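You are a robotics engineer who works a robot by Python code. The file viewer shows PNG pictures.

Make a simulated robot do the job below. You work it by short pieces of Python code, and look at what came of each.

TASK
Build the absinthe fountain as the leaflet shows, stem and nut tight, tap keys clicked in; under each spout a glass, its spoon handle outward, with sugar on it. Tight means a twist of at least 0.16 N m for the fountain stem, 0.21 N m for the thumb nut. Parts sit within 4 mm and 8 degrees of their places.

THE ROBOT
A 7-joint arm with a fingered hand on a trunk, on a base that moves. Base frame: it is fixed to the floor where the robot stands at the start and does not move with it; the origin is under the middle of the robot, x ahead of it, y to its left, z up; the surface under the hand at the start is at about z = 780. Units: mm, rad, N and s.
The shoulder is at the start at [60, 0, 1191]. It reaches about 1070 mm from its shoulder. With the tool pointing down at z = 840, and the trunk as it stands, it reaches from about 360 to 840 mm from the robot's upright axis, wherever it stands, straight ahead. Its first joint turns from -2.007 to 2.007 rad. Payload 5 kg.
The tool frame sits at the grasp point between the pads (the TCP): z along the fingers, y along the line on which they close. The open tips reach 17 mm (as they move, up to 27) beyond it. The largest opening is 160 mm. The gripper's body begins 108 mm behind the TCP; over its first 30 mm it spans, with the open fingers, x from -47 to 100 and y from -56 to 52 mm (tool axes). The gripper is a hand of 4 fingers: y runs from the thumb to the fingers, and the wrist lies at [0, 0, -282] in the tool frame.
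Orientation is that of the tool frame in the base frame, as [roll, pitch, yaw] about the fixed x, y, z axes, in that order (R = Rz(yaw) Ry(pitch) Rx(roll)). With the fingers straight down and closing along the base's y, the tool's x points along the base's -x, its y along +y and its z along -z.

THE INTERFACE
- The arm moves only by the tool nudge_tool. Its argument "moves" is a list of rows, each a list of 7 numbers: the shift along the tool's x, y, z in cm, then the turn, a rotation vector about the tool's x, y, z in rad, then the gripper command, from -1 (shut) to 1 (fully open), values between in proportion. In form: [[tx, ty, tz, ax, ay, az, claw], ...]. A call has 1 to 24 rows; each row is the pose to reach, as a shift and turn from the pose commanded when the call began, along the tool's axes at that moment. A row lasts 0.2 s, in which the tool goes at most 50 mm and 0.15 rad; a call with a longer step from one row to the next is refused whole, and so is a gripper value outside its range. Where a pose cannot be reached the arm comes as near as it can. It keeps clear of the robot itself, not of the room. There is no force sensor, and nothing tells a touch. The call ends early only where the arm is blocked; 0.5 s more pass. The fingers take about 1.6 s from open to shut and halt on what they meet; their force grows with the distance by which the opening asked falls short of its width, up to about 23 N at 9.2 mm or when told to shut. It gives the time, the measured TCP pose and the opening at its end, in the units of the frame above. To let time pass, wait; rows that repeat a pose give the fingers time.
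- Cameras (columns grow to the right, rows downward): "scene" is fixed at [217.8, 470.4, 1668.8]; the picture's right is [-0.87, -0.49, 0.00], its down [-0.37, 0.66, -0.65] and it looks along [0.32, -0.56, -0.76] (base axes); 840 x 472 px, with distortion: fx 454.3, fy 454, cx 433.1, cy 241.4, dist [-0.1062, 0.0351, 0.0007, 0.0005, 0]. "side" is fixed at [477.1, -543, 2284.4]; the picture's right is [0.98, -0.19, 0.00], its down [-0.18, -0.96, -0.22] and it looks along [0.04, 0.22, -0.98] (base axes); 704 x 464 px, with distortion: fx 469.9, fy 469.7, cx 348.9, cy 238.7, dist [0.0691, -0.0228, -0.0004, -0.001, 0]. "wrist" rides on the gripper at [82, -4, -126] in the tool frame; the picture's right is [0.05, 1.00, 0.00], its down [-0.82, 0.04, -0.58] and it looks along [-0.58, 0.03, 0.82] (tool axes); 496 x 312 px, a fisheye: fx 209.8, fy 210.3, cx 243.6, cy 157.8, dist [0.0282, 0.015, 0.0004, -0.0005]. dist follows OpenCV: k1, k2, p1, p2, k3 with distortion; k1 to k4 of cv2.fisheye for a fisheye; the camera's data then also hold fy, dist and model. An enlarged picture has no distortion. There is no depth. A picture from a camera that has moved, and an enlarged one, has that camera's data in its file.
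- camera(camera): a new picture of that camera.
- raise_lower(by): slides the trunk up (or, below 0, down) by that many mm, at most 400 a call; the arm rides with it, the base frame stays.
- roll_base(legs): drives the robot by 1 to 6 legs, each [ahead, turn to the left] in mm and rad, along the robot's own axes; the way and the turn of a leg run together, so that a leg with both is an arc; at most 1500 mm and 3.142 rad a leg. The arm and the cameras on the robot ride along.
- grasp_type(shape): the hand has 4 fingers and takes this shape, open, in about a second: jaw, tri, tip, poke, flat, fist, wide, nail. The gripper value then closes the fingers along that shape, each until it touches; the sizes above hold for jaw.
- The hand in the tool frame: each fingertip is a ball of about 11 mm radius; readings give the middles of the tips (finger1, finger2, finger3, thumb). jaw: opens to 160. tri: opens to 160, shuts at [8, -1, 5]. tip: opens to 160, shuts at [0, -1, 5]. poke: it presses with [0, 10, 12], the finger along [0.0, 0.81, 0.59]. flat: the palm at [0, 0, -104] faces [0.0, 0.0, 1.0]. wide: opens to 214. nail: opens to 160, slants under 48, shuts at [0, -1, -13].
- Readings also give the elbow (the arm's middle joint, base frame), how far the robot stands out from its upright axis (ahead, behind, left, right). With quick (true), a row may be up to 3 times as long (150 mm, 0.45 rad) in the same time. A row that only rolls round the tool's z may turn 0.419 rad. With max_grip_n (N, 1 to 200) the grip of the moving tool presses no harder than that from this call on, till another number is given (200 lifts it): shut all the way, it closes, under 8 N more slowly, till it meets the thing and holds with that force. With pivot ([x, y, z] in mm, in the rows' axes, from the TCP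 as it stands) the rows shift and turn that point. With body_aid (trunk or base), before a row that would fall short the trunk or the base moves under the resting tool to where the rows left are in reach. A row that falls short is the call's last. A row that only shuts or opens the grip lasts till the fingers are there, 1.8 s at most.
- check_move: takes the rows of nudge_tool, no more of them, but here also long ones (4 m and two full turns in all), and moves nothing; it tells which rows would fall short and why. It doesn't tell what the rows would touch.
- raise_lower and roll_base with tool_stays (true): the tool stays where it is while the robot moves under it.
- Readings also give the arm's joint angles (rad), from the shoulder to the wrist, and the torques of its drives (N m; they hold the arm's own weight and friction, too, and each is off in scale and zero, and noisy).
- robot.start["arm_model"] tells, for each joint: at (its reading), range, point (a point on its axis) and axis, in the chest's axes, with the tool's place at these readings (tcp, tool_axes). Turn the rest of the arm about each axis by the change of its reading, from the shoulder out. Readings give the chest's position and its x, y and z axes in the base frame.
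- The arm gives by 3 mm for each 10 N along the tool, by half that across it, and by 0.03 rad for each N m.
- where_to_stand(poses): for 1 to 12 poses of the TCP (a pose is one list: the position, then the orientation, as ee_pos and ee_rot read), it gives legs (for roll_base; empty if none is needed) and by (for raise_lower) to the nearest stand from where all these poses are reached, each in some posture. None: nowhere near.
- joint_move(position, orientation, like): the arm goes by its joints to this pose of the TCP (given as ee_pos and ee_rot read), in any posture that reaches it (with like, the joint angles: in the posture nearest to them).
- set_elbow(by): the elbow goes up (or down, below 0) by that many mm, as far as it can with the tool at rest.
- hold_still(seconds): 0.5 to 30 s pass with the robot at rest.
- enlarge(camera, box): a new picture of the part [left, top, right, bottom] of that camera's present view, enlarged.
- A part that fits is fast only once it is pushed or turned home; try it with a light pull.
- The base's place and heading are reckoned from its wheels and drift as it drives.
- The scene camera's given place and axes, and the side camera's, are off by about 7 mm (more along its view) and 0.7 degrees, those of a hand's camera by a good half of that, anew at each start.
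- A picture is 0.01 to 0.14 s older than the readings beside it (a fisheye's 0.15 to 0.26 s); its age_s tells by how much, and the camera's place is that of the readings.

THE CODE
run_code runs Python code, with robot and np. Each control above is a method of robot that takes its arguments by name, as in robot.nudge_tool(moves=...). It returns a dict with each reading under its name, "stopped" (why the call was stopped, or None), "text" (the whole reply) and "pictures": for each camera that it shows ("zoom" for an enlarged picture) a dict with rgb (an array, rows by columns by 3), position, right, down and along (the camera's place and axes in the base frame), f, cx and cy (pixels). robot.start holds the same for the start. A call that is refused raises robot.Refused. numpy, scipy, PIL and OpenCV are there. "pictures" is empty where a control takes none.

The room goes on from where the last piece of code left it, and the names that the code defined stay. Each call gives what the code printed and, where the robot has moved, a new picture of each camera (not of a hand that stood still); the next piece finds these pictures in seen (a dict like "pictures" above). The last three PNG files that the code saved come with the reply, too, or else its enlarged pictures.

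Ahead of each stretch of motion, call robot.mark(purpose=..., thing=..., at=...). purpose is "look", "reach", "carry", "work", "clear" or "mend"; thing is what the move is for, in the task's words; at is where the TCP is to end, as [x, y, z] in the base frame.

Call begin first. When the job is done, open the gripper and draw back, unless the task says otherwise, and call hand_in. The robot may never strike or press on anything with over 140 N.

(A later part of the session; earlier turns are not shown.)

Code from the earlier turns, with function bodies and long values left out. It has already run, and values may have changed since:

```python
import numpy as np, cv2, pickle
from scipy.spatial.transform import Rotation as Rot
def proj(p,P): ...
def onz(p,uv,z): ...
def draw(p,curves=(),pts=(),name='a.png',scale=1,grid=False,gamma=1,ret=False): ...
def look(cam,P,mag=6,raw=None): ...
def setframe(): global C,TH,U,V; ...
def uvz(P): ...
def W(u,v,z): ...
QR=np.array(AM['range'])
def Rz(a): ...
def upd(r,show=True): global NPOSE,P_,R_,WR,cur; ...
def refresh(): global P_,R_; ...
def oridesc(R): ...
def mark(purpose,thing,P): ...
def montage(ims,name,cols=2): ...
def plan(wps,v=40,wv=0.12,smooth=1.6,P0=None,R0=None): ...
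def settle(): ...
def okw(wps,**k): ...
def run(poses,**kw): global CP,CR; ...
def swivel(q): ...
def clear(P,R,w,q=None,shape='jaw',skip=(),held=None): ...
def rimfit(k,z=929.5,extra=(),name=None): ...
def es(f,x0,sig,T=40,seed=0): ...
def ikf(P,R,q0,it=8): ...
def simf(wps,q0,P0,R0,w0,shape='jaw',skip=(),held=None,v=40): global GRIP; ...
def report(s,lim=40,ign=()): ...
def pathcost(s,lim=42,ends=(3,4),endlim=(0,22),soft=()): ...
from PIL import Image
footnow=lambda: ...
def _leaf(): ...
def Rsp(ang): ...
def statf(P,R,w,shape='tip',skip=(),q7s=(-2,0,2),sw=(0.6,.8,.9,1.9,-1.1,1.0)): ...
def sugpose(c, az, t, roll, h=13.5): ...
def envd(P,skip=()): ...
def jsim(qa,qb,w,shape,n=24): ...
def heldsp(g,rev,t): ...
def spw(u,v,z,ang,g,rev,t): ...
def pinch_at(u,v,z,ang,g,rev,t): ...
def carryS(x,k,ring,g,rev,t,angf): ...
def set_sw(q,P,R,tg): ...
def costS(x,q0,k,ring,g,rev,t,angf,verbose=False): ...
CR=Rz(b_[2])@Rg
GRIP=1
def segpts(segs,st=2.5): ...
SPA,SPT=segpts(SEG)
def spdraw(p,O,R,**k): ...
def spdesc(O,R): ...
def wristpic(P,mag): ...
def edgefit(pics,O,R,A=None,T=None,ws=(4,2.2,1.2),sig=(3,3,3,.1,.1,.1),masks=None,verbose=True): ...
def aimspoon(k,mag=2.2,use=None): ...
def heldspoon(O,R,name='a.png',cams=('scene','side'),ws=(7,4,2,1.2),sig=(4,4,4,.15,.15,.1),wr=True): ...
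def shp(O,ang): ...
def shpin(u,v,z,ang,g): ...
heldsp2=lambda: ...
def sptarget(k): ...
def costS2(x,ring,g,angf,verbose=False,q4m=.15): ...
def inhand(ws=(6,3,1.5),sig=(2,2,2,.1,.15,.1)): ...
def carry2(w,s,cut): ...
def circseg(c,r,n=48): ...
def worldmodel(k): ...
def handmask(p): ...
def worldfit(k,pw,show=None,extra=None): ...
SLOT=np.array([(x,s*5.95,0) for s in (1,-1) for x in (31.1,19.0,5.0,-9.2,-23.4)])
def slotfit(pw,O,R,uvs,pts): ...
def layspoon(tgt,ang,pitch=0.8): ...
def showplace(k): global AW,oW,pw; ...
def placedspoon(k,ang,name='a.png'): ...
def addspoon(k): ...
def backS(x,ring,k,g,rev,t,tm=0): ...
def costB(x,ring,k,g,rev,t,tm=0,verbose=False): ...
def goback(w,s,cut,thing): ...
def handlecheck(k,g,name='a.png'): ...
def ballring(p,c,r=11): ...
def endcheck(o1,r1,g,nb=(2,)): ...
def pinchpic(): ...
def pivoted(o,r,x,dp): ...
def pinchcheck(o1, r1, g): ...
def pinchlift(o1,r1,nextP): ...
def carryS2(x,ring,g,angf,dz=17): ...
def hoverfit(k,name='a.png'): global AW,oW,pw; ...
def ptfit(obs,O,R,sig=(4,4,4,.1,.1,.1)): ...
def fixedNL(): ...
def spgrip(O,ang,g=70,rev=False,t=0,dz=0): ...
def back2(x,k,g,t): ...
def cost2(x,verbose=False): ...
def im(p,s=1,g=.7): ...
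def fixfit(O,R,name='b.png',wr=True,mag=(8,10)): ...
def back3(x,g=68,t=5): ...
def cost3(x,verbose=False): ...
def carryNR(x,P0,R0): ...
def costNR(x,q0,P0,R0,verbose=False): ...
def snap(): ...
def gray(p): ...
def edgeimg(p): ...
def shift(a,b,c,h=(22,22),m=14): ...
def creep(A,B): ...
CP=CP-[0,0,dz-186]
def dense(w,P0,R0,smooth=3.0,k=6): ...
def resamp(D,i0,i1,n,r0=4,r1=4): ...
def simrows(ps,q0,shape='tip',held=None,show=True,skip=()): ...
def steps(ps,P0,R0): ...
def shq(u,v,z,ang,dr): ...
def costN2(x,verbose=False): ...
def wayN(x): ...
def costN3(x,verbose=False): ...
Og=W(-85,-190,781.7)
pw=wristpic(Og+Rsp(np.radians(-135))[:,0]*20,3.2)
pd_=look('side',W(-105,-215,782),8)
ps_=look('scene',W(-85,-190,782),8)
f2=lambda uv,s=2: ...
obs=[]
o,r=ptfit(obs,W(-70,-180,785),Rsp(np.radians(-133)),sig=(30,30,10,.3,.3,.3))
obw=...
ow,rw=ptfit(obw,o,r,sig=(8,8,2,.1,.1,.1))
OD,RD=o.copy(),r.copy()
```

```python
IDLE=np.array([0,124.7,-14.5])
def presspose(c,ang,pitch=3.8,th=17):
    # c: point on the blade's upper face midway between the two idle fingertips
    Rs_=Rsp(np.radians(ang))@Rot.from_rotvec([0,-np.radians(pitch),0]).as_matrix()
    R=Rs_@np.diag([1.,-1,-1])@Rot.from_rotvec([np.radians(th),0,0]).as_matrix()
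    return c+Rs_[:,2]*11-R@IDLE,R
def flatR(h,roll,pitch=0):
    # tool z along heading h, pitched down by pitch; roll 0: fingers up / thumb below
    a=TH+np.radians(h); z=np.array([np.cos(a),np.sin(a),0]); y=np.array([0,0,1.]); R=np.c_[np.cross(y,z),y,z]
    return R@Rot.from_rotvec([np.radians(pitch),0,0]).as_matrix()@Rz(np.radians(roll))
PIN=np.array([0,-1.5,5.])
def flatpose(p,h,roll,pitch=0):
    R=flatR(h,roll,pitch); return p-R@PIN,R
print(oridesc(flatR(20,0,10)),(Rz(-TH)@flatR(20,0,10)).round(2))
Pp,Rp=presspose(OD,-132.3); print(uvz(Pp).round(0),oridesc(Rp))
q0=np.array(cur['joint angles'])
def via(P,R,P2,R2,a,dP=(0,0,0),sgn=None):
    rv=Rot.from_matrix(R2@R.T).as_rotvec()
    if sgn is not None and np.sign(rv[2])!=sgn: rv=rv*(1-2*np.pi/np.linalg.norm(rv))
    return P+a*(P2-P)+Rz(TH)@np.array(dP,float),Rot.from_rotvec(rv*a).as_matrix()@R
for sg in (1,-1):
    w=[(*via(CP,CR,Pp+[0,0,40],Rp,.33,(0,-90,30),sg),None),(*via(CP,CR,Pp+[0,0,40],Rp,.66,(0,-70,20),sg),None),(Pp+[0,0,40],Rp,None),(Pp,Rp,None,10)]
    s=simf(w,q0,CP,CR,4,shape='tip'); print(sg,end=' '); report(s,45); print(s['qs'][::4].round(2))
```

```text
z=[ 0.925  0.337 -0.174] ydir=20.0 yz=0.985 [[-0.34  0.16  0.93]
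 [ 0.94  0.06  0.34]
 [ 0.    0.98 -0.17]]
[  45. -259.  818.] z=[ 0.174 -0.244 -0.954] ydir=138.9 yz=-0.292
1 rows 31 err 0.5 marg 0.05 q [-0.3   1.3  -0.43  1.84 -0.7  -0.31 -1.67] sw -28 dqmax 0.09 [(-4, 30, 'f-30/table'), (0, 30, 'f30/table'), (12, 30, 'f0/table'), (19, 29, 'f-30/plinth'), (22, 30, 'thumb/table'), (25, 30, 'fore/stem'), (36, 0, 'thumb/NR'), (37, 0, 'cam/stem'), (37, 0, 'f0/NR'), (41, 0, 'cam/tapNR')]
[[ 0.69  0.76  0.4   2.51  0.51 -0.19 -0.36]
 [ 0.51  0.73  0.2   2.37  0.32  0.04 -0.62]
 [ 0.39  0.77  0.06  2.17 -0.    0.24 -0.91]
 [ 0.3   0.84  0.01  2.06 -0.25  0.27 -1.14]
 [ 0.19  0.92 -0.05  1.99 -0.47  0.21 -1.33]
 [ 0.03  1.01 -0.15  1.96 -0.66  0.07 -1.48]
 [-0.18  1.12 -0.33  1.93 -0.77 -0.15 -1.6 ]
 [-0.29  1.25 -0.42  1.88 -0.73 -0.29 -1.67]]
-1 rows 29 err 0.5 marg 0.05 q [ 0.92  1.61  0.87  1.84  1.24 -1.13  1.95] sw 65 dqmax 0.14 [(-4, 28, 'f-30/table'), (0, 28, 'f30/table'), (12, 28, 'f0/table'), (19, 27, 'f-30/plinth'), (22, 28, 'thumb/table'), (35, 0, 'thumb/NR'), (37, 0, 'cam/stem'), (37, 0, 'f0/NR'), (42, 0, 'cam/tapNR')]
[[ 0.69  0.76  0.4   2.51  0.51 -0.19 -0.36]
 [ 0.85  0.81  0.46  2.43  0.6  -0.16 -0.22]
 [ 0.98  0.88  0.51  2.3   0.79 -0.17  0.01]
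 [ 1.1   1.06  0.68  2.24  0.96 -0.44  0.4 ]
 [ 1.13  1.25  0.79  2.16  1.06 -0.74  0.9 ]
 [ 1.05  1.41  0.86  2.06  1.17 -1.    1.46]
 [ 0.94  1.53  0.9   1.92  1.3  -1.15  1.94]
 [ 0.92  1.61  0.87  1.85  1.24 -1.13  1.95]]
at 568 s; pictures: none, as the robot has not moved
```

```python
w=[(*via(CP,CR,Pp+[0,0,40],Rp,.33,(0,-90,30),-1),None),(*via(CP,CR,Pp+[0,0,40],Rp,.66,(0,-70,20),-1),None),(Pp+[0,0,40],Rp,None),(Pp,Rp,None,10)]
s0=simf(w,q0,CP,CR,4,shape='tip')
def chain(ang,vv,roll,dl=0,verbose=True):
    d=np.array([np.cos(np.radians(ang)),np.sin(np.radians(ang))]); ou=-175-40*d[0]
    c=W(ou,vv,782); Pd,Rd=presspose(c,ang,1.0)
    s1=simf([(Pd,Rd,None,10)],s0['q'],Pp,Rp,4,shape='tip')
    pin=W(ou+70*d[0],vv+70*d[1],774); h=ang+180-dl; Pk,Rk=flatpose(pin,h,roll)
    pre=Pk-Rk[:,2]*60
    Pm,Rm=via(Pd+[0,0,50],Rd,pre,Rk,.55,(-40,-30,70))
    s2=simf([(Pd+[0,0,40],Rd,None,20),(Pm,Rm,30),(pre,Rk,30),(Pk,Rk,30,12)],s1['q'],Pd,Rd,4,shape='tip')
    print('ang',ang,'v',vv,'roll',roll,'drag',s1['q'].round(2)); report(s2,35)
    return s2,Pk,Rk
for ang in (-150,-165):
    for roll in (0,180):
        s2,Pk,Rk=chain(ang,-235,roll)
        for sg in (1,-1):
            Pf,Rf=flatpose(W(-127.4,-127,955),45,roll+180)
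            h0=ang+180
            ww=[(Pk+[0,0,40],Rk,None,15)]+[(*flatpose(W(*p),h0+(45-h0)*a,roll+sg*180*a,pt),None) for p,a,pt in (((-200,-265,880),.25,10),((-190,-250,950),.55,15),((-170,-200,965),.85,8))]+[(Pf,Rf,None)]
            s3=simf(ww,s2['q'],Pk,Rk,2,shape='tip'); print('    flip',sg,end=' '); report(s3,30)
```

```text
ang -150 v -235 roll 0 drag [ 1.24  1.57  0.79  1.98  1.12 -1.08  2.11]
rows 27 err 0.4 marg -0.65 q [ 1.96  2.31  0.84  0.93  3.42 -1.77  1.19] sw 76 dqmax 0.21 [(-2, 0, 'f-30/table'), (-1, 0, 'f30/table'), (12, 0, 'f0/table'), (12, 26, 'thumb/table')]
    flip 1 rows 29 err 0.5 marg -1.22 q [ 1.46  1.63  0.36  1.81  4.08 -1.33  3.66] sw 34 dqmax 0.11 [(12, 0, 'thumb/table'), (15, 0, 'f0/table'), (15, 28, 'f0/NR')]
    flip -1 rows 29 err 0.0 marg -0.81 q [ 2.76  2.61  0.9   1.81  2.62 -1.97 -1.03] sw 141 dqmax 0.12 [(0, 24, 'fore/chest'), (12, 0, 'thumb/table'), (15, 0, 'f0/table'), (15, 28, 'f0/NR')]
ang -150 v -235 roll 180 drag [ 1.24  1.57  0.79  1.98  1.12 -1.08  2.11]
rows 24 err 0.4 marg -0.38 q [ 1.95  2.31  0.85  0.91 -0.82  1.78  0.09] sw 76 dqmax 0.26 [(-2, 0, 'f-30/table'), (-1, 0, 'f30/table'), (11, 23, 'f0/table'), (22, 23, 'thumb/table')]
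    flip 1 rows 29 err 0.4 marg -0.13 q [1.48 1.63 0.37 1.82 0.17 1.32 2.94] sw 35 dqmax 0.17 [(11, 0, 'f0/table'), (15, 0, 'thumb/table'), (17, 28, 'thumb/NR')]
    flip -1 rows 29 err 0.5 marg -0.44 q [ 2.39  2.32  0.9   1.82 -1.3   1.55 -2.32] sw 114 dqmax 0.14 [(-15, 7, 'f30/table'), (2, 9, 'f-30/table'), (11, 0, 'f0/table'), (15, 0, 'thumb/table'), (17, 28, 'thumb/NR'), (21, 28, 'fore/chest')]
ang -165 v -235 roll 0 drag [ 1.26  1.57  0.79  1.98  1.18 -1.16  2.34]
rows 27 err 0.4 marg -0.42 q [ 2.37  2.36  0.77  1.19  3.18 -1.48  1.11] sw 87 dqmax 0.20 [(-2, 0, 'f-30/table'), (-1, 0, 'f30/table'), (12, 0, 'f0/table'), (14, 26, 'thumb/table'), (17, 26, 'fore/chest')]
    flip 1 rows 29 err 0.4 marg -1.12 q [ 1.52  1.66  0.4   1.81  3.98 -1.29  3.71] sw 39 dqmax 0.11 [(14, 0, 'thumb/table'), (15, 28, 'f0/NR'), (17, 0, 'f0/table'), (17, 0, 'fore/chest')]
    flip -1 rows 30 err 0.5 marg -0.87 q [ 2.82  2.65  0.88  1.81  2.62 -2.03 -0.98] sw 145 dqmax 0.12 [(-3, 22, 'fore/chest'), (14, 0, 'thumb/table'), (15, 29, 'f0/NR'), (17, 0, 'f0/table')]
ang -165 v -235 roll 180 drag [ 1.26  1.57  0.79  1.98  1.18 -1.16  2.34]
rows 24 err 0.4 marg -0.87 q [ 2.5   2.46  0.87  1.18 -1.09  1.57  0.34] sw 101 dqmax 0.41 [(-2, 0, 'f-30/table'), (-1, 0, 'f30/table'), (-1, 16, 'fore/chest'), (12, 0, 'f0/table'), (22, 0, 'thumb/table'), (35, 7, 'wrist/chest')]
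    flip 1 rows 29 err 0.3 marg -0.63 q [ 1.88  1.87  0.66  1.82 -0.41  1.19  3.49] sw 69 dqmax 0.18 [(-2, 2, 'fore/chest'), (13, 0, 'f0/table'), (17, 0, 'thumb/table'), (17, 28, 'thumb/NR')]
    flip -1 rows 30 err 0.4 marg -0.62 q [ 2.47  2.39  0.91  1.82 -1.43  1.64 -2.3 ] sw 121 dqmax 0.14 [(-3, 3, 'fore/chest'), (4, 8, 'f30/table'), (12, 10, 'f-30/table'), (13, 0, 'f0/table'), (17, 0, 'thumb/table'), (17, 29, 'thumb/NR')]
at 568 s; pictures: none, as the robot has not moved
```

```python
def postures(P,R,n=60,seed=0):
    rng=np.random.default_rng(seed); out=[]
    for i in range(n):
        q=np.array([rng.uniform(.3,1.9),rng.uniform(.8,2.4),rng.uniform(-1,1),rng.uniform(.6,2),rng.uniform(-2.5,2.5),rng.uniform(-2,2),rng.uniform(-2.5,2.5)])
        q,e,_=ikf(P,R,q,40); q=(q+np.pi)%(2*np.pi)-np.pi
        if e<1 and q[1]>0 and q[3]>0: out.append((round(swivel(q)),q.round(2),round(float(np.minimum(q-QR[:,0],QR[:,1]-q).min()),2)))
    out.sort(key=lambda a:(a[1][5]>0,a[0])); res=[]
    for a in out:
        if -50<a[0]<80 and (not res or abs(a[0]-res[-1][0])>14 or (a[1][5]>0)!=(res[-1][1][5]>0)): res.append(a)
    return res
for name,(P,R) in (('pick150 r0',flatpose(W(-201,-250,774),30,0)),('pick150 r180',flatpose(W(-201,-250,774),30,180)),('lay r180',flatpose(W(-127.4,-127,937),45,180)),('lay r0',flatpose(W(-127.4,-127,937),45,0))):
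    print(name)
    for a in postures(P,R): print('  ',a,{k:round(v) for k,v in clear(P,R,20,a[1],'tip').items() if v<35 and k[0] in('fore','upper','wrist','cam','palm')})
```

```text
pick150 r0
   (-49, array([ 0.88,  2.16, -0.52,  1.  , -0.32, -2.69,  1.11]), 0.17) {}
   (-8, array([ 1.26,  2.05, -0.08,  1.  , -1.38, -2.07,  0.73]), 0.65) {}
   (9, array([ 1.41,  2.05,  0.09,  1.  , -1.71, -1.91,  0.73]), 0.54) {}
   (27, array([ 1.59,  2.08,  0.29,  1.  , -2.06, -1.77,  0.79]), 0.37) {}
   (55, array([ 1.84,  2.19,  0.59,  1.  , -2.57, -1.68,  0.97]), 0.11) {}
   (71, array([ 1.98,  2.27,  0.75,  1.  , -2.83, -1.7 ,  1.11]), -0.02) {}
   (-42, array([ 0.94,  2.13, -0.45,  1.  ,  0.55,  2.55,  2.08]), 0.31) {}
   (-22, array([ 1.13,  2.07, -0.24,  1.  ,  0.47,  2.24,  2.33]), 0.63) {}
   (-6, array([ 1.28,  2.05, -0.06,  1.  ,  0.35,  2.05,  2.5 ]), 0.5) {}
   (9, array([1.42, 2.05, 0.1 , 1.01, 0.2 , 1.9 , 2.65]), 0.35) {}
   (25, array([1.57, 2.08, 0.27, 1.01, 0.01, 1.78, 2.81]), 0.19) {}
   (40, array([ 1.71,  2.12,  0.43,  1.  , -0.21,  1.71,  2.95]), 0.05) {}
   (60, array([ 1.89,  2.21,  0.64,  1.01, -0.53,  1.68,  3.14]), -0.14) {}
   (77, array([ 2.02,  2.3 ,  0.81,  1.01, -0.82,  1.71, -3.02]), -0.07) {}
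pick150 r180
   (-33, array([ 1.02,  2.11, -0.36,  0.99, -0.78, -2.4 , -2.25]), 0.46) {}
   (-11, array([ 1.23,  2.07, -0.12,  0.99, -1.3 , -2.11, -2.39]), 0.61) {}
   (5, array([ 1.38,  2.06,  0.05,  0.99, -1.64, -1.94, -2.41]), 0.57) {}
   (21, array([ 1.53,  2.08,  0.22,  0.99, -1.94, -1.82, -2.37]), 0.43) {}
   (42, array([ 1.72,  2.14,  0.45,  0.99, -2.33, -1.72, -2.26]), 0.23) {}
   (64, array([ 1.91,  2.24,  0.68,  0.99, -2.71, -1.69, -2.1 ]), 0.05) {}
   (-23, array([ 1.12,  2.08, -0.24,  0.99,  0.48,  2.25, -0.81]), 0.62) {}
   (-6, array([ 1.28,  2.06, -0.06,  0.99,  0.35,  2.05, -0.64]), 0.64) {}
   (13, array([ 1.45,  2.07,  0.14,  0.99,  0.15,  1.88, -0.45]), 0.5) {}
   (38, array([ 1.69,  2.13,  0.41,  0.99, -0.19,  1.73, -0.21]), 0.27) {}
   (57, array([ 1.85,  2.2 ,  0.61,  0.99, -0.48,  1.69, -0.04]), 0.1) {}
   (74, array([ 1.99,  2.29,  0.78,  0.99, -0.77,  1.71,  0.09]), -0.04) {}
lay r180
   (-34, array([ 0.55,  1.67, -0.35,  1.76, -0.83, -2.4 , -2.56]), 0.44) {}
   (-14, array([ 0.81,  1.61, -0.15,  1.76, -1.29, -2.  , -2.74]), 0.26) {}
   (2, array([ 1.03,  1.59,  0.02,  1.76, -1.61, -1.72, -2.78]), 0.23) {}
   (21, array([ 1.28,  1.62,  0.22,  1.76, -1.96, -1.48, -2.72]), 0.29) {}
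   (38, array([ 1.5 ,  1.7 ,  0.39,  1.76, -2.29, -1.31, -2.57]), 0.43) {}
   (58, array([ 1.74,  1.82,  0.56,  1.76, -2.69, -1.22, -2.32]), 0.18) {}
   (73, array([ 1.92,  1.94,  0.68,  1.76, -2.98, -1.22, -2.08]), -0.12) {}
   (-49, array([ 0.36,  1.76, -0.49,  1.76,  0.15,  2.98, -1.77]), -0.12) {}
   (-16, array([ 0.79,  1.61, -0.17,  1.76,  0.53,  2.03, -0.95]), 0.81) {}
   (0, array([ 0.99,  1.59, -0.  ,  1.76,  0.49,  1.77, -0.73]), 0.81) {}
   (15, array([ 1.2 ,  1.61,  0.16,  1.76,  0.38,  1.55, -0.51]), 0.75) {}
   (34, array([ 1.45,  1.68,  0.35,  1.76,  0.17,  1.34, -0.23]), 0.5) {}
   (50, array([ 1.64,  1.76,  0.5 ,  1.76, -0.07,  1.24,  0.02]), 0.31) {}
   (70, array([ 1.89,  1.92,  0.66,  1.76, -0.45,  1.22,  0.35]), 0.07) {}
lay r0
   (-7, array([ 0.91,  1.59, -0.07,  1.77, -1.44, -1.86,  0.37]), 0.8) {}
   (8, array([ 1.11,  1.59,  0.09,  1.77, -1.72, -1.64,  0.37]), 0.8) {}
   (30, array([ 1.41,  1.65,  0.32,  1.77, -2.15, -1.37,  0.5 ]), 0.55) {}
   (49, array([ 1.64,  1.75,  0.49,  1.77, -2.51, -1.24,  0.7 ]), 0.32) {}
   (68, array([ 1.87,  1.89,  0.65,  1.77, -2.89, -1.21,  0.99]), -0.03) {}
   (-36, array([ 0.53,  1.68, -0.37,  1.77,  0.47,  2.45,  1.85]), 0.41) {}
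   (-14, array([ 0.82,  1.6 , -0.15,  1.77,  0.53,  1.99,  2.22]), 0.78) {}
   (7, array([1.09, 1.59, 0.07, 1.77, 0.44, 1.66, 2.51]), 0.49) {}
   (29, array([1.39, 1.65, 0.31, 1.77, 0.23, 1.38, 2.84]), 0.16) {}
   (49, array([ 1.64,  1.75,  0.49,  1.77, -0.05,  1.24, -3.13]), -0.13) {}
   (70, array([ 1.88,  1.91,  0.66,  1.77, -0.44,  1.21, -2.8 ]), 0.07) {}
at 568 s; pictures: none, as the robot has not moved
```

```python
def wayP(x):
    T=(Pp+[0,0,35],Rp)
    w=[]
    for i,a in enumerate((.3,.66)):
        P,R=via(CP,CR,*T,a,x[5*i:5*i+3],1); R=Rot.from_rotvec(Rz(TH)@np.radians([x[5*i+3],x[5*i+4],0])).as_matrix()@R; w.append((P,R,None))
    return w+[(*T,None),(Pp+[0,0,6],Rp,None,12)]
def costP(x,verbose=False):
    s=simf(wayP(x),q0,CP,CR,4,shape='tip')
    if verbose: report(s,45)
    s2=dict(s); q=s['qs']; mm=np.minimum(q-QR[:,0],QR[:,1]-q); mm[:,3]+=.2; s2['marg']=mm.min(1)
    soft=[(p,e) for p in ('f30','f-30','f0','thumb') for e in ('table','plinth')]
    return pathcost(s2,lim=38,ends=(1,1),endlim=(0,30),soft=soft)+.4*abs(swivel(s['q'])+5),s
x=es(lambda x:costP(x)[0],[0,-90,30,0,0,0,-70,20,0,0],[25,25,20,6,6]*2,T=45); XP=x.copy()
c,s0=costP(x,True); print(s0['qs'][::2].round(2))
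ang=-160; d=np.array([np.cos(np.radians(ang)),np.sin(np.radians(ang))]); ou=-175-38.5*d[0]; vv=-235
Pd,Rd=presspose(W(ou,vv,782),ang,1.0)
s1=simf([(Pd,Rd,None,10)],s0['q'],Pp,Rp,4,shape='tip'); report(s1,35)
Pk,Rk=flatpose(W(ou+70*d[0],vv+70*d[1],774),ang+180,180); pre=Pk-Rk[:,2]*60
Pm,Rm=via(Pd+[0,0,50],Rd,pre,Rk,.5,(-70,-30,70))
s2=simf([(Pd+[0,0,40],Rd,None,20),(Pm,Rm,30),(pre,Rk,30),(Pk,Rk,30,12)],s1['q'],Pd,Rd,4,shape='tip'); report(s2,35); print(s2['qs'][::3].round(2))
Pf,Rf=flatpose(W(-127.4,-127,955),45,360); h0=ang+180
ww=[(Pk+[0,0,40],Rk,None,15)]+[(*flatpose(W(*p),h0+(45-h0)*a,180+180*a,pt),None) for p,a,pt in (((-200,-265,880),.25,10),((-190,-250,950),.55,15),((-170,-200,965),.85,8))]+[(Pf,Rf,None)]
s3=simf(ww,s2['q'],Pk,Rk,2,shape='tip'); report(s3,35); print(s3['qs'][::3].round(2))
```

```text
evals 865 cost 38.7 [ -44. -158.   19.   -3.  -10. -205. -213.   88.   -5.  -17.]
rows 29 err 0.2 marg 0.05 q [-0.18  1.24 -0.3   1.85 -0.4  -0.22 -2.13] sw -19 dqmax 0.16 [(2, 28, 'f-30/table'), (6, 28, 'f30/table'), (18, 28, 'f0/table'), (19, 28, 'f-30/plinth'), (28, 28, 'thumb/table'), (36, 0, 'thumb/NR'), (38, 0, 'cam/stem'), (38, 0, 'f0/NR'), (42, 0, 'cam/tapNR')]
[[ 0.69  0.76  0.4   2.51  0.51 -0.19 -0.36]
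 [ 0.68  0.75  0.35  2.49  0.43 -0.15 -0.45]
 [ 0.69  0.75  0.27  2.4   0.25 -0.07 -0.65]
 [ 0.73  0.78  0.22  2.31  0.07 -0.03 -0.83]
 [ 0.8   0.81  0.22  2.22 -0.11  0.02 -1.01]
 [ 0.82  0.8   0.18  2.22 -0.26 -0.02 -1.15]
 [ 0.83  0.78  0.12  2.24 -0.39 -0.1  -1.29]
 [ 0.84  0.76  0.06  2.27 -0.52 -0.21 -1.42]
 [ 0.87  0.76 -0.02  2.28 -0.65 -0.32 -1.56]
 [ 0.72  0.8  -0.12  2.27 -0.61 -0.42 -1.72]
 [ 0.42  0.89 -0.21  2.24 -0.45 -0.45 -1.87]
 [ 0.16  0.99 -0.26  2.16 -0.37 -0.41 -1.98]
 [-0.05  1.09 -0.29  2.03 -0.37 -0.3  -2.08]
 [-0.17  1.18 -0.3   1.9  -0.42 -0.2  -2.14]
 [-0.18  1.24 -0.3   1.86 -0.4  -0.22 -2.13]]
rows 20 err 0.1 marg 0.59 q [ 0.08  1.26 -0.33  1.98 -0.25 -0.36 -1.98] sw -22 dqmax 0.02 [(-5, 13, 'f-30/table'), (-4, 19, 'f30/table'), (10, 19, 'f0/table'), (19, 0, 'f-30/plinth'), (20, 19, 'thumb/table')]
rows 24 err 0.3 marg 0.27 q [ 1.    2.12 -0.4   1.1  -0.54 -2.48 -2.25] sw -40 dqmax 0.29 [(-2, 0, 'f-30/table'), (-1, 0, 'f30/table'), (12, 0, 'f0/table'), (22, 0, 'thumb/table')]
[[ 0.08  1.26 -0.33  1.98 -0.25 -0.36 -1.98]
 [ 0.08  1.16 -0.34  2.05 -0.28 -0.36 -1.99]
 [ 0.2   1.26 -0.43  2.27 -0.11 -1.14 -2.06]
 [ 0.56  1.44 -0.49  2.25 -0.18 -1.83 -2.17]
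 [ 0.84  1.64 -0.51  1.97 -0.33 -2.2  -2.24]
 [ 1.    1.89 -0.48  1.53 -0.46 -2.4  -2.26]
 [ 1.14  2.13 -0.45  1.01 -0.58 -2.53 -2.18]
 [ 1.06  2.12 -0.42  1.06 -0.55 -2.5  -2.22]
 [ 1.    2.12 -0.4   1.1  -0.54 -2.48 -2.25]]
rows 29 err 0.5 marg 0.35 q [ 0.76  1.56 -0.19  1.82 -1.23 -2.06  0.41] sw -17 dqmax 0.13 [(14, 0, 'f0/table'), (17, 0, 'thumb/table'), (17, 28, 'thumb/NR')]
[[ 1.    2.12 -0.4   1.1  -0.54 -2.48 -2.25]
 [ 0.98  2.04 -0.4   1.22 -0.54 -2.51 -2.28]
 [ 0.92  1.9  -0.42  1.43 -0.6  -2.45 -2.11]
 [ 0.85  1.77 -0.45  1.58 -0.71 -2.36 -1.81]
 [ 0.81  1.65 -0.47  1.7  -0.82 -2.28 -1.49]
 [ 0.78  1.55 -0.47  1.79 -0.93 -2.21 -1.15]
 [ 0.76  1.48 -0.46  1.83 -1.03 -2.16 -0.77]
 [ 0.77  1.47 -0.41  1.83 -1.12 -2.12 -0.4 ]
 [ 0.79  1.47 -0.34  1.83 -1.19 -2.11 -0.02]
 [ 0.77  1.54 -0.23  1.82 -1.22 -2.07  0.31]]
at 568 s; pictures: none, as the robot has not moved
```

```python
def costP(x,verbose=False):
    s=simf(wayP(x),q0,CP,CR,4,shape='tip')
    if verbose: report(s,45)
    s2=dict(s); q=s['qs']; mm=np.minimum(q-QR[:,0],QR[:,1]-q); mm[:,3]+=.2; s2['marg']=mm.min(1)
    soft=[(p,e) for p in ('f30','f-30','f0','thumb') for e in ('table','plinth')]
    L=np.array([CP]+[a[0] for a in wayP(x)]); L=np.linalg.norm(np.diff(L,axis=0),axis=1).sum()
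    return pathcost(s2,lim=40,ends=(1,1),endlim=(0,30),soft=soft)+.12*abs(swivel(s['q'])+5)+.03*L,s
x=es(lambda x:costP(x)[0],[-20,-100,30,0,0,-40,-80,20,0,0],[20,20,20,5,5]*2,T=40); XP=x.copy()
c,s0=costP(x,True); ps=plan(wayP(x),40,.135,2.2,CP,CR)
for i in range(0,len(ps),2): print(uvz(ps[i][0]).round(0),s0['qs'][i+1].round(2))
print(okw(wayP(x)))
```

```text
evals 708 cost 50.2 [ -5. -54.  33.  -2. -12. -15. -78.  68.   4. -18.]
rows 29 err 0.4 marg 0.05 q [-0.24  1.26 -0.37  1.85 -0.6  -0.26 -1.86] sw -24 dqmax 0.09 [(2, 28, 'f-30/table'), (6, 28, 'f30/table'), (18, 28, 'f0/table'), (19, 28, 'f-30/plinth'), (28, 28, 'thumb/table'), (35, 0, 'thumb/NR'), (36, 0, 'cam/stem'), (37, 0, 'f0/NR'), (37, 28, 'fore/stem'), (40, 18, 'f30/NR')]
[-124. -129.  976.] [ 0.69  0.76  0.4   2.52  0.5  -0.19 -0.37]
[-113. -152.  975.] [ 0.63  0.74  0.34  2.48  0.39 -0.15 -0.51]
[-100. -177.  974.] [ 0.6   0.74  0.29  2.43  0.26 -0.13 -0.66]
[ -87. -203.  973.] [ 0.6   0.75  0.25  2.38  0.11 -0.13 -0.8 ]
[ -75. -226.  971.] [ 0.59  0.76  0.22  2.34 -0.03 -0.13 -0.94]
[ -63. -243.  969.] [ 0.55  0.77  0.18  2.3  -0.15 -0.14 -1.07]
[ -51. -260.  967.] [ 0.52  0.78  0.14  2.27 -0.28 -0.17 -1.19]
[ -39. -277.  965.] [ 0.51  0.8   0.11  2.23 -0.41 -0.2  -1.32]
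[ -26. -290.  959.] [ 0.47  0.83  0.07  2.19 -0.53 -0.22 -1.44]
[  -9. -284.  934.] [ 0.3   0.89 -0.04  2.13 -0.56 -0.22 -1.56]
[   7. -276.  909.] [ 0.12  0.97 -0.14  2.06 -0.58 -0.22 -1.66]
[  24. -268.  884.] [-0.04  1.06 -0.24  1.99 -0.61 -0.23 -1.76]
[  41. -261.  859.] [-0.19  1.16 -0.34  1.92 -0.63 -0.23 -1.85]
[  45. -259.  835.] [-0.24  1.23 -0.36  1.87 -0.61 -0.25 -1.86]
[  45. -259.  824.] [-0.24  1.26 -0.37  1.85 -0.6  -0.26 -1.86]
(True, 'every row is in reach')
at 568 s; pictures: scene, wrist, side
```

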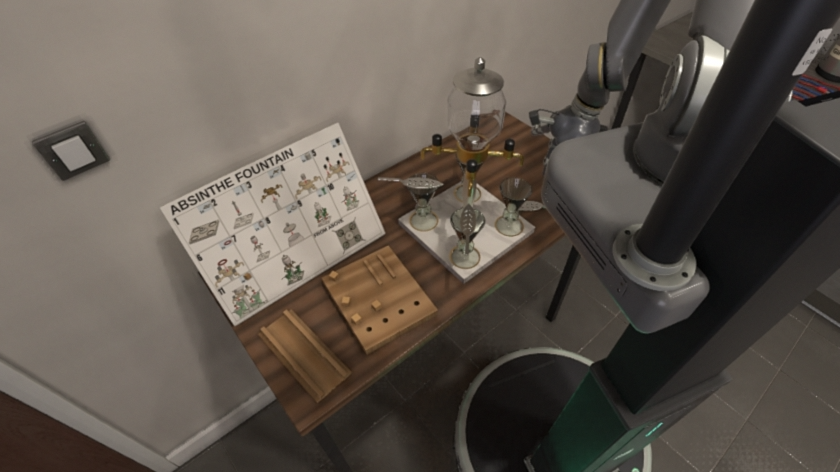

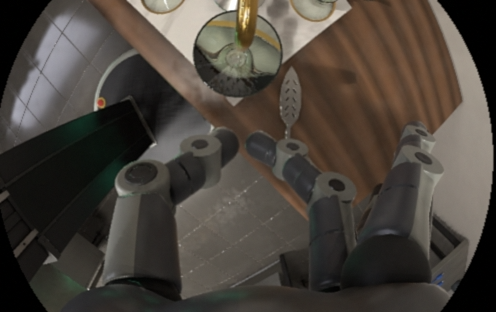

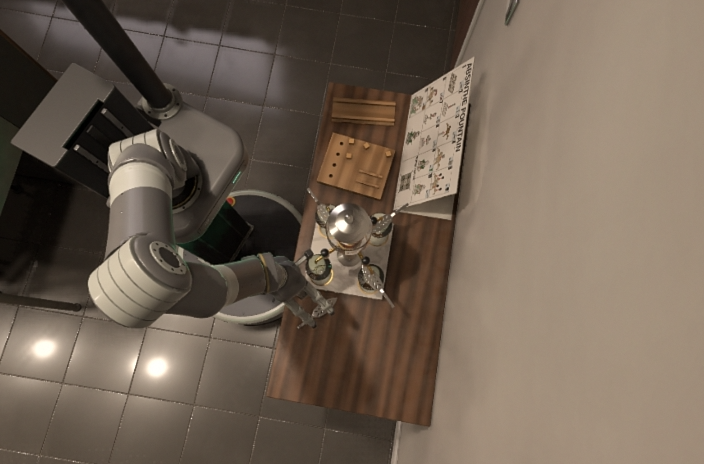

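```python
mark('mend','spoon',Pp)
cut=18; run(ps[:cut],alpha=0); print('pred',s0['qs'][cut].round(2),swivel(np.array(cur['joint angles'])))
s=simf([(p[0],p[1],None) for p in ps[cut:]],cur['joint angles'],CP,CR,4,shape='tip'); report(s,45)
j=s['names'].index('stem')
if s['M'][j].min()>25 and not cur['stopped']:
    run(ps[cut:],alpha=.3); settle()
    tips=[P_+R_@np.array(cur['fingertips'][i]) for i in (0,2)]; print([(RD.T@(t-OD)).round(1) for t in tips],cur['fingertips'])
    pd_=look('side',OD+RD[:,0]*10,8); ps_=look('scene',OD+RD[:,0]*10,8); pw=wristpic(OD+RD[:,0]*10,2.0)
    SPD=SPA*[1,1,-1]
    montage([draw(p,[OD+SPD@RD.T]+[ballring(p,t) for t in tips],ret=True,gamma=.7,scale=s_) for p,s_ in ((pd_,1.3),(ps_,1.1),(pw,1.8))],'a.png',2)
```

```text
t 571.7 stop None uvz [ -16.5 -288.7  947.1] ori z=[ 0.293 -0.089 -0.952] ydir=82.7 yz=-0.054 w 3.4 
  q [0.387, 0.862, 0.014, 2.149, -0.6, -0.222, -1.452] tau [-1.93, -22.48, -1.54, -4.58, -0.12, -0.63, -0.04]
  cmd [ -17.7 -287.5  947.1] err [ 1.2 -1.2  0. ] [0.001 0.001 0.003] rows 18 tips [0.4, 12.8, 7.0] [-0.1, -15.1, 4.4]
pred [ 0.39  0.86  0.02  2.16 -0.55 -0.22 -1.5 ] 0.6383517487149234
rows 11 err 0.5 marg 0.41 q [-0.25  1.26 -0.38  1.85 -0.62 -0.27 -1.82] sw -25 dqmax 0.08 [(2, 10, 'f-30/table'), (6, 10, 'f30/table'), (18, 10, 'f0/table'), (19, 9, 'f-30/plinth'), (28, 10, 'thumb/table'), (35, 10, 'fore/stem'), (40, 1, 'f30/NR')]
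t 574.3 stop None uvz [  46.2 -258.7  824.1] ori z=[ 0.173 -0.243 -0.955] ydir=138.8 yz=-0.291 w 3.4 
  q [-0.241, 1.258, -0.365, 1.848, -0.62, -0.25, -1.841] tau [-1.94, -25.96, -7.02, -3.56, -0.11, -0.2, -0.06]
  cmd [  44.9 -258.8  823.7] err [1.3 0.  0.4] [ 0.001  0.001 -0.   ] rows 11 tips [0.4, 12.8, 7.0] [-0.1, -15.1, 4.4]
[array([29.2,  1.2, 17.9]), array([-30.3,   1.4,  17.4])] [[29.8, 124.9, -14.8], [0.4, 12.8, 7.0], [-29.7, 124.8, -14.2], [-0.1, -15.1, 4.4]]
at 575 s; pictures: scene, wrist, side, a.png
```

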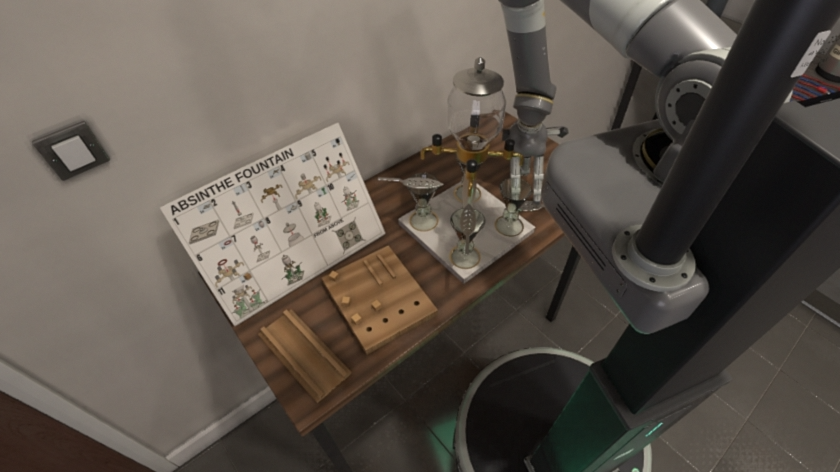

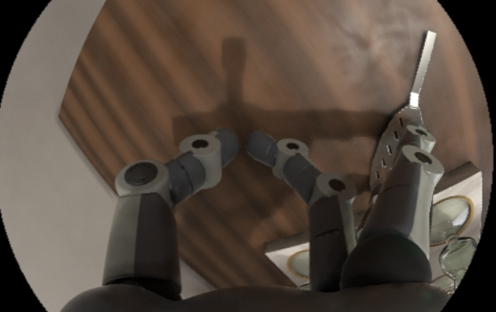

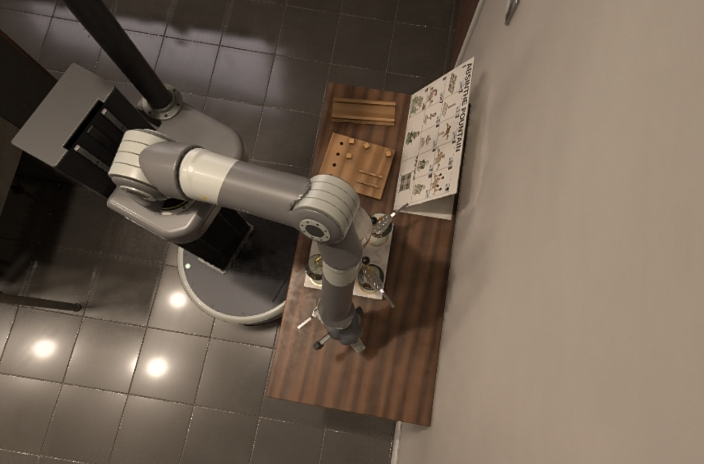

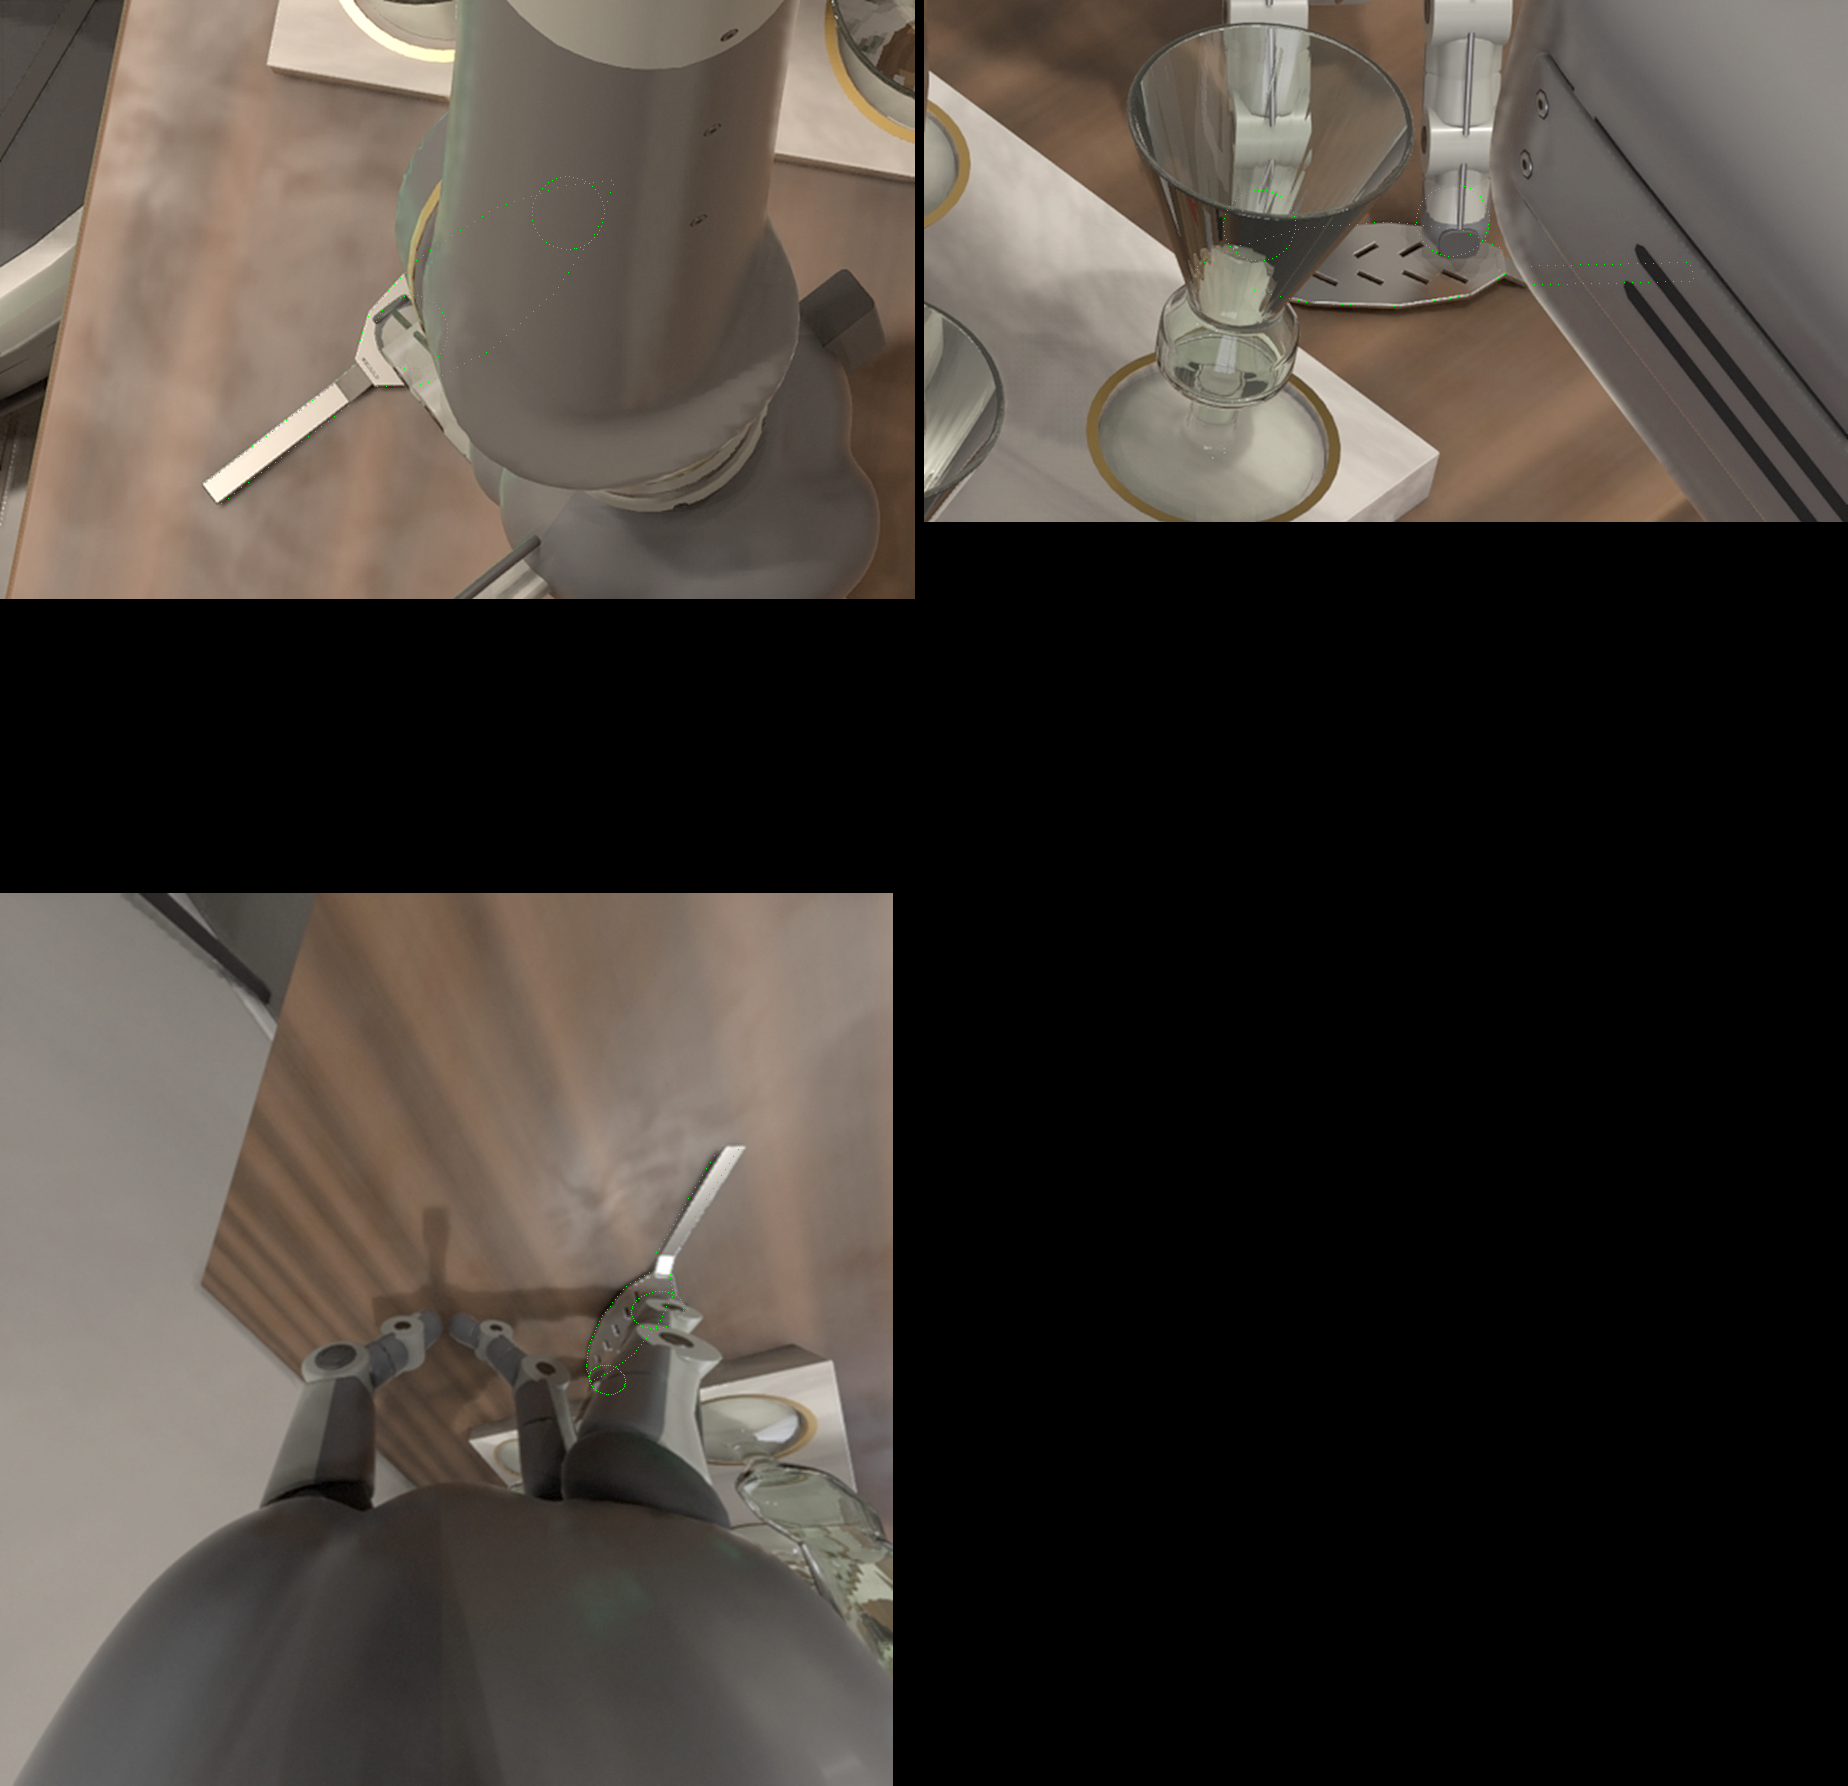

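```python
tau0=np.array(cur['joint torques'])
Rs0=Rsp(np.radians(-132.3))
def dragpose(a,dz=-2.6):
    ang=-132.3+a*(-160+132.3); c=OD+a*(W(-175+61*.94,-228,OD[2])-OD)
    return presspose(c+Rsp(np.radians(ang))[:,1]*-2.0+[0,0,dz],ang)
P1,R1=dragpose(0)
rows=[(CP+(P1-CP)*[1,1,.5],R1,GRIP),(P1+[0,0,1.5],R1,GRIP),(P1,R1,GRIP)]
run(rows,alpha=0); print(np.array(cur['joint torques'])-tau0,cur['fingertips'])
run([(*dragpose(a),GRIP) for a in (.03,.1,.19,.28,.36,.4)],alpha=0); settle(); print(np.array(cur['joint torques'])-tau0,cur['fingertips'])
def dragcheck(a):
    ang=-132.3+a*(-160+132.3); c=OD+a*(W(-175+61*.94,-228,OD[2])-OD); R=Rz(np.radians(ang+132.3))@RD
    tips=[P_+R_@np.array(cur['fingertips'][i]) for i in (0,2)]
    pd_=look('side',c+R[:,0]*30,8); pw=wristpic(c+R[:,0]*30,2.6)
    montage([draw(p,[c+SPD@R.T]+[ballring(p,t) for t in tips],ret=True,gamma=.7,scale=s_) for p,s_ in ((pd_,1.3),(pw,1.8))],'a.png',2); return c,R,pd_
c,R,pd_=dragcheck(.4)
```

```text
t 575.8 stop None uvz [  44.9 -257.2  815.4] ori z=[ 0.168 -0.238 -0.957] ydir=138.7 yz=-0.284 w 3.4 
  q [-0.239, 1.279, -0.363, 1.834, -0.616, -0.255, -1.836] tau [-1.37, -25.25, -6.52, -3.56, -0.13, -0.1, -0.03]
  cmd [  43.4 -257.4  815.1] err [1.5 0.2 0.3] [ 0.006  0.005 -0.002] rows 3 tips [0.4, 12.8, 7.0] [-0.1, -15.1, 4.4]
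[0.26 0.38 1.03 0.7  0.01 0.01 0.01] [[29.8, 125.4, -16.4], [0.4, 12.8, 7.0], [-29.7, 124.8, -14.2], [-0.1, -15.1, 4.4]]
t 577.5 stop None uvz [  -1.1 -293.7  815.3] ori z=[ 0.12  -0.265 -0.957] ydir=127.6 yz=-0.284 w 3.4 
  q [-0.175, 1.279, -0.38, 1.878, -0.555, -0.262, -1.773] tau [-2.05, -23.82, -6.91, -3.08, 0.02, -0.19, -0.02]
  cmd [  -1.6 -293.8  815.1] err [0.5 0.  0.2] [ 0.008  0.003 -0.003] rows 6 tips [0.4, 12.8, 7.0] [-0.1, -15.1, 4.4]
[-0.04  1.34  0.34  0.93  0.09  0.06 -0.07] [[29.7, 124.8, -14.4], [0.4, 12.8, 7.0], [-29.7, 124.8, -14.2], [-0.1, -15.1, 4.4]]
at 578 s; pictures: scene, wrist, side, a.png
```

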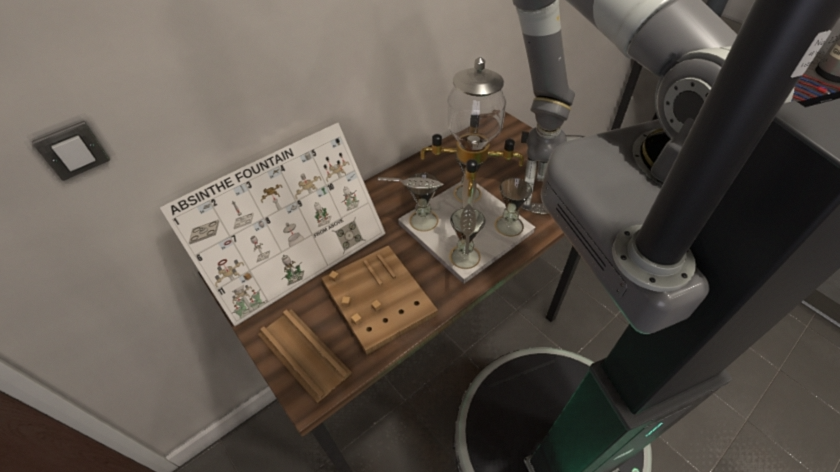

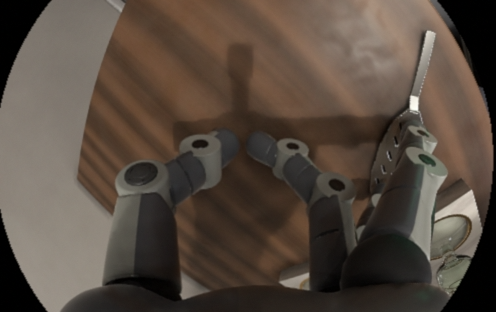

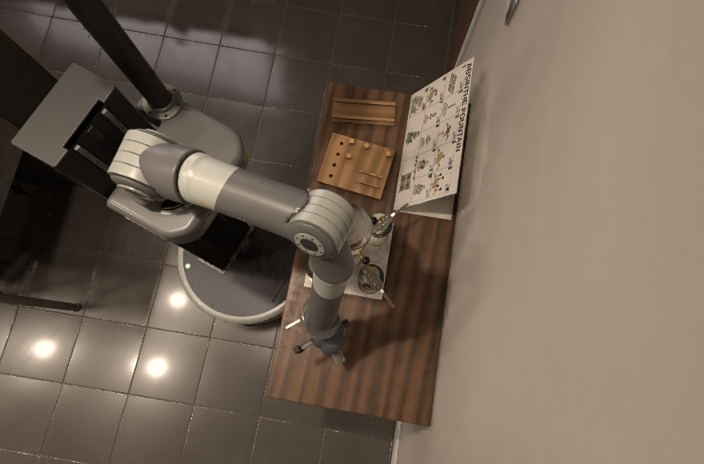

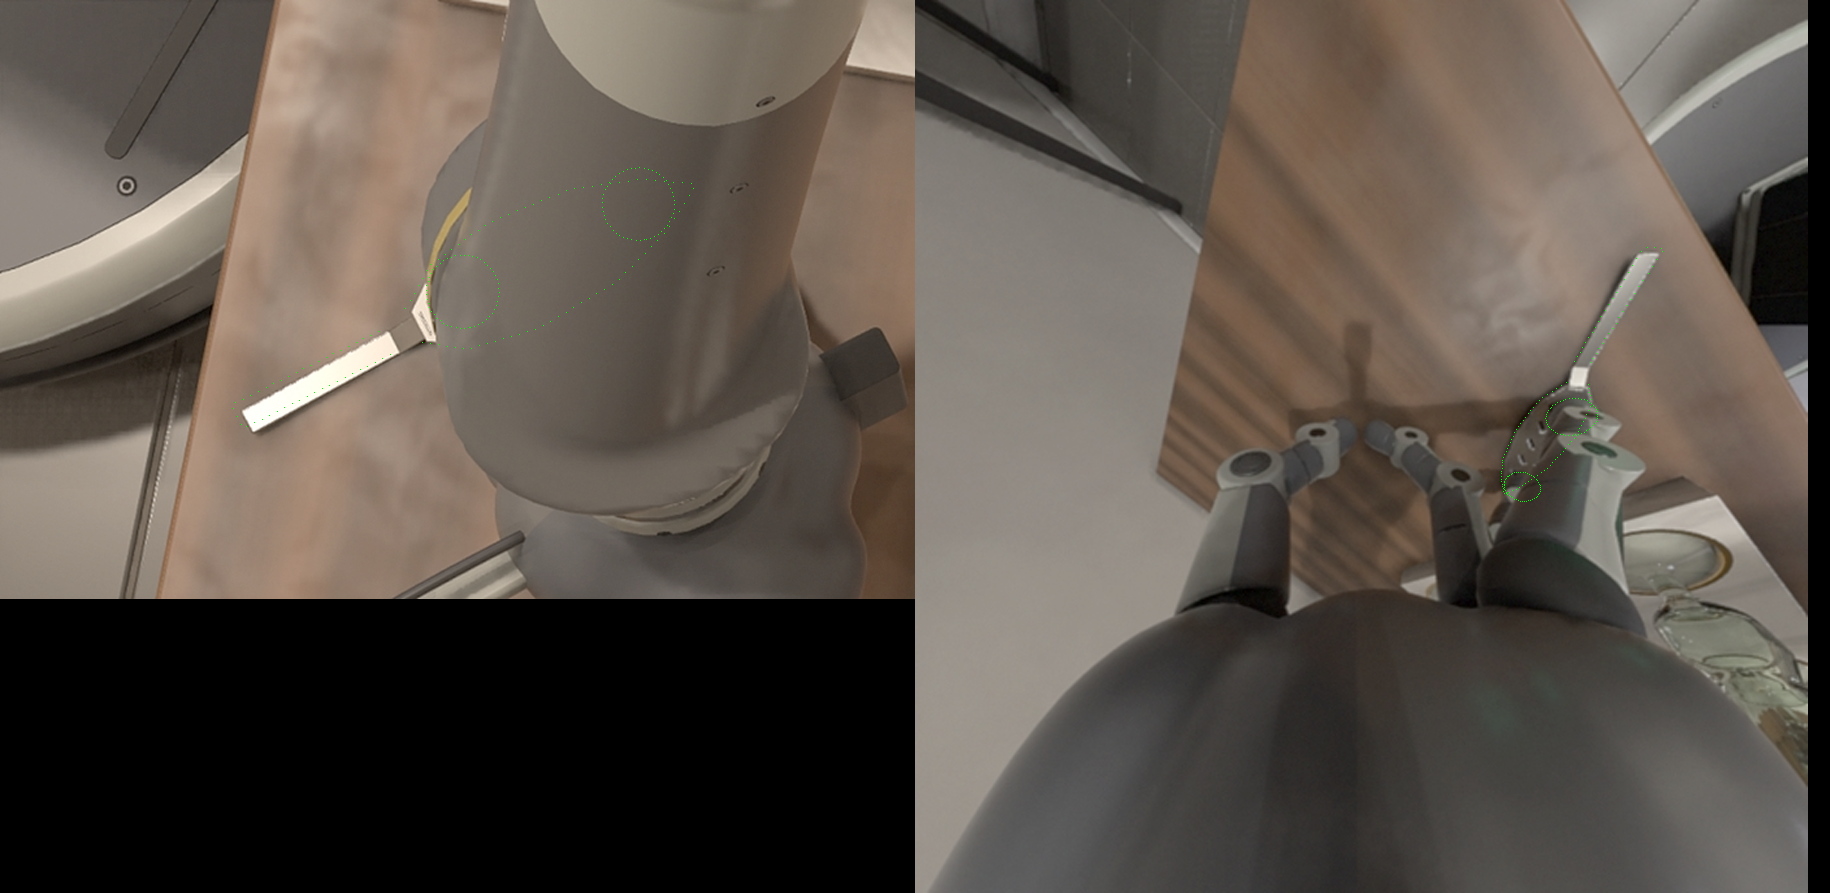

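```python
run([(*dragpose(a),GRIP) for a in (.43,.5,.6,.7,.8,.9,.97,1.)],alpha=0); settle(); print(np.array(cur['joint torques'])-tau0,cur['fingertips'])
c,R,pd_=dragcheck(1.)
```

```text
t 580.1 stop None uvz [ -73.2 -341.3  815.2] ori z=[ 0.038 -0.283 -0.958] ydir=111.1 yz=-0.278 w 3.4 
  q [-0.044, 1.279, -0.386, 1.922, -0.506, -0.255, -1.682] tau [-0.85, -22.38, -7.98, -2.37, -0.03, 0.12, -0.15]
  cmd [ -74.  -341.4  815.1] err [0.8 0.1 0.1] [ 0.014  0.003 -0.001] rows 8 tips [0.4, 12.8, 7.0] [-0.1, -15.1, 4.4]
[ 0.9   2.33  0.35  1.06  0.11  0.01 -0.21] [[29.8, 122.5, -13.2], [0.4, 12.8, 7.0], [-29.6, 123.3, -14.2], [-0.1, -15.1, 4.4]]
at 581 s; pictures: scene, wrist, side, a.png
```

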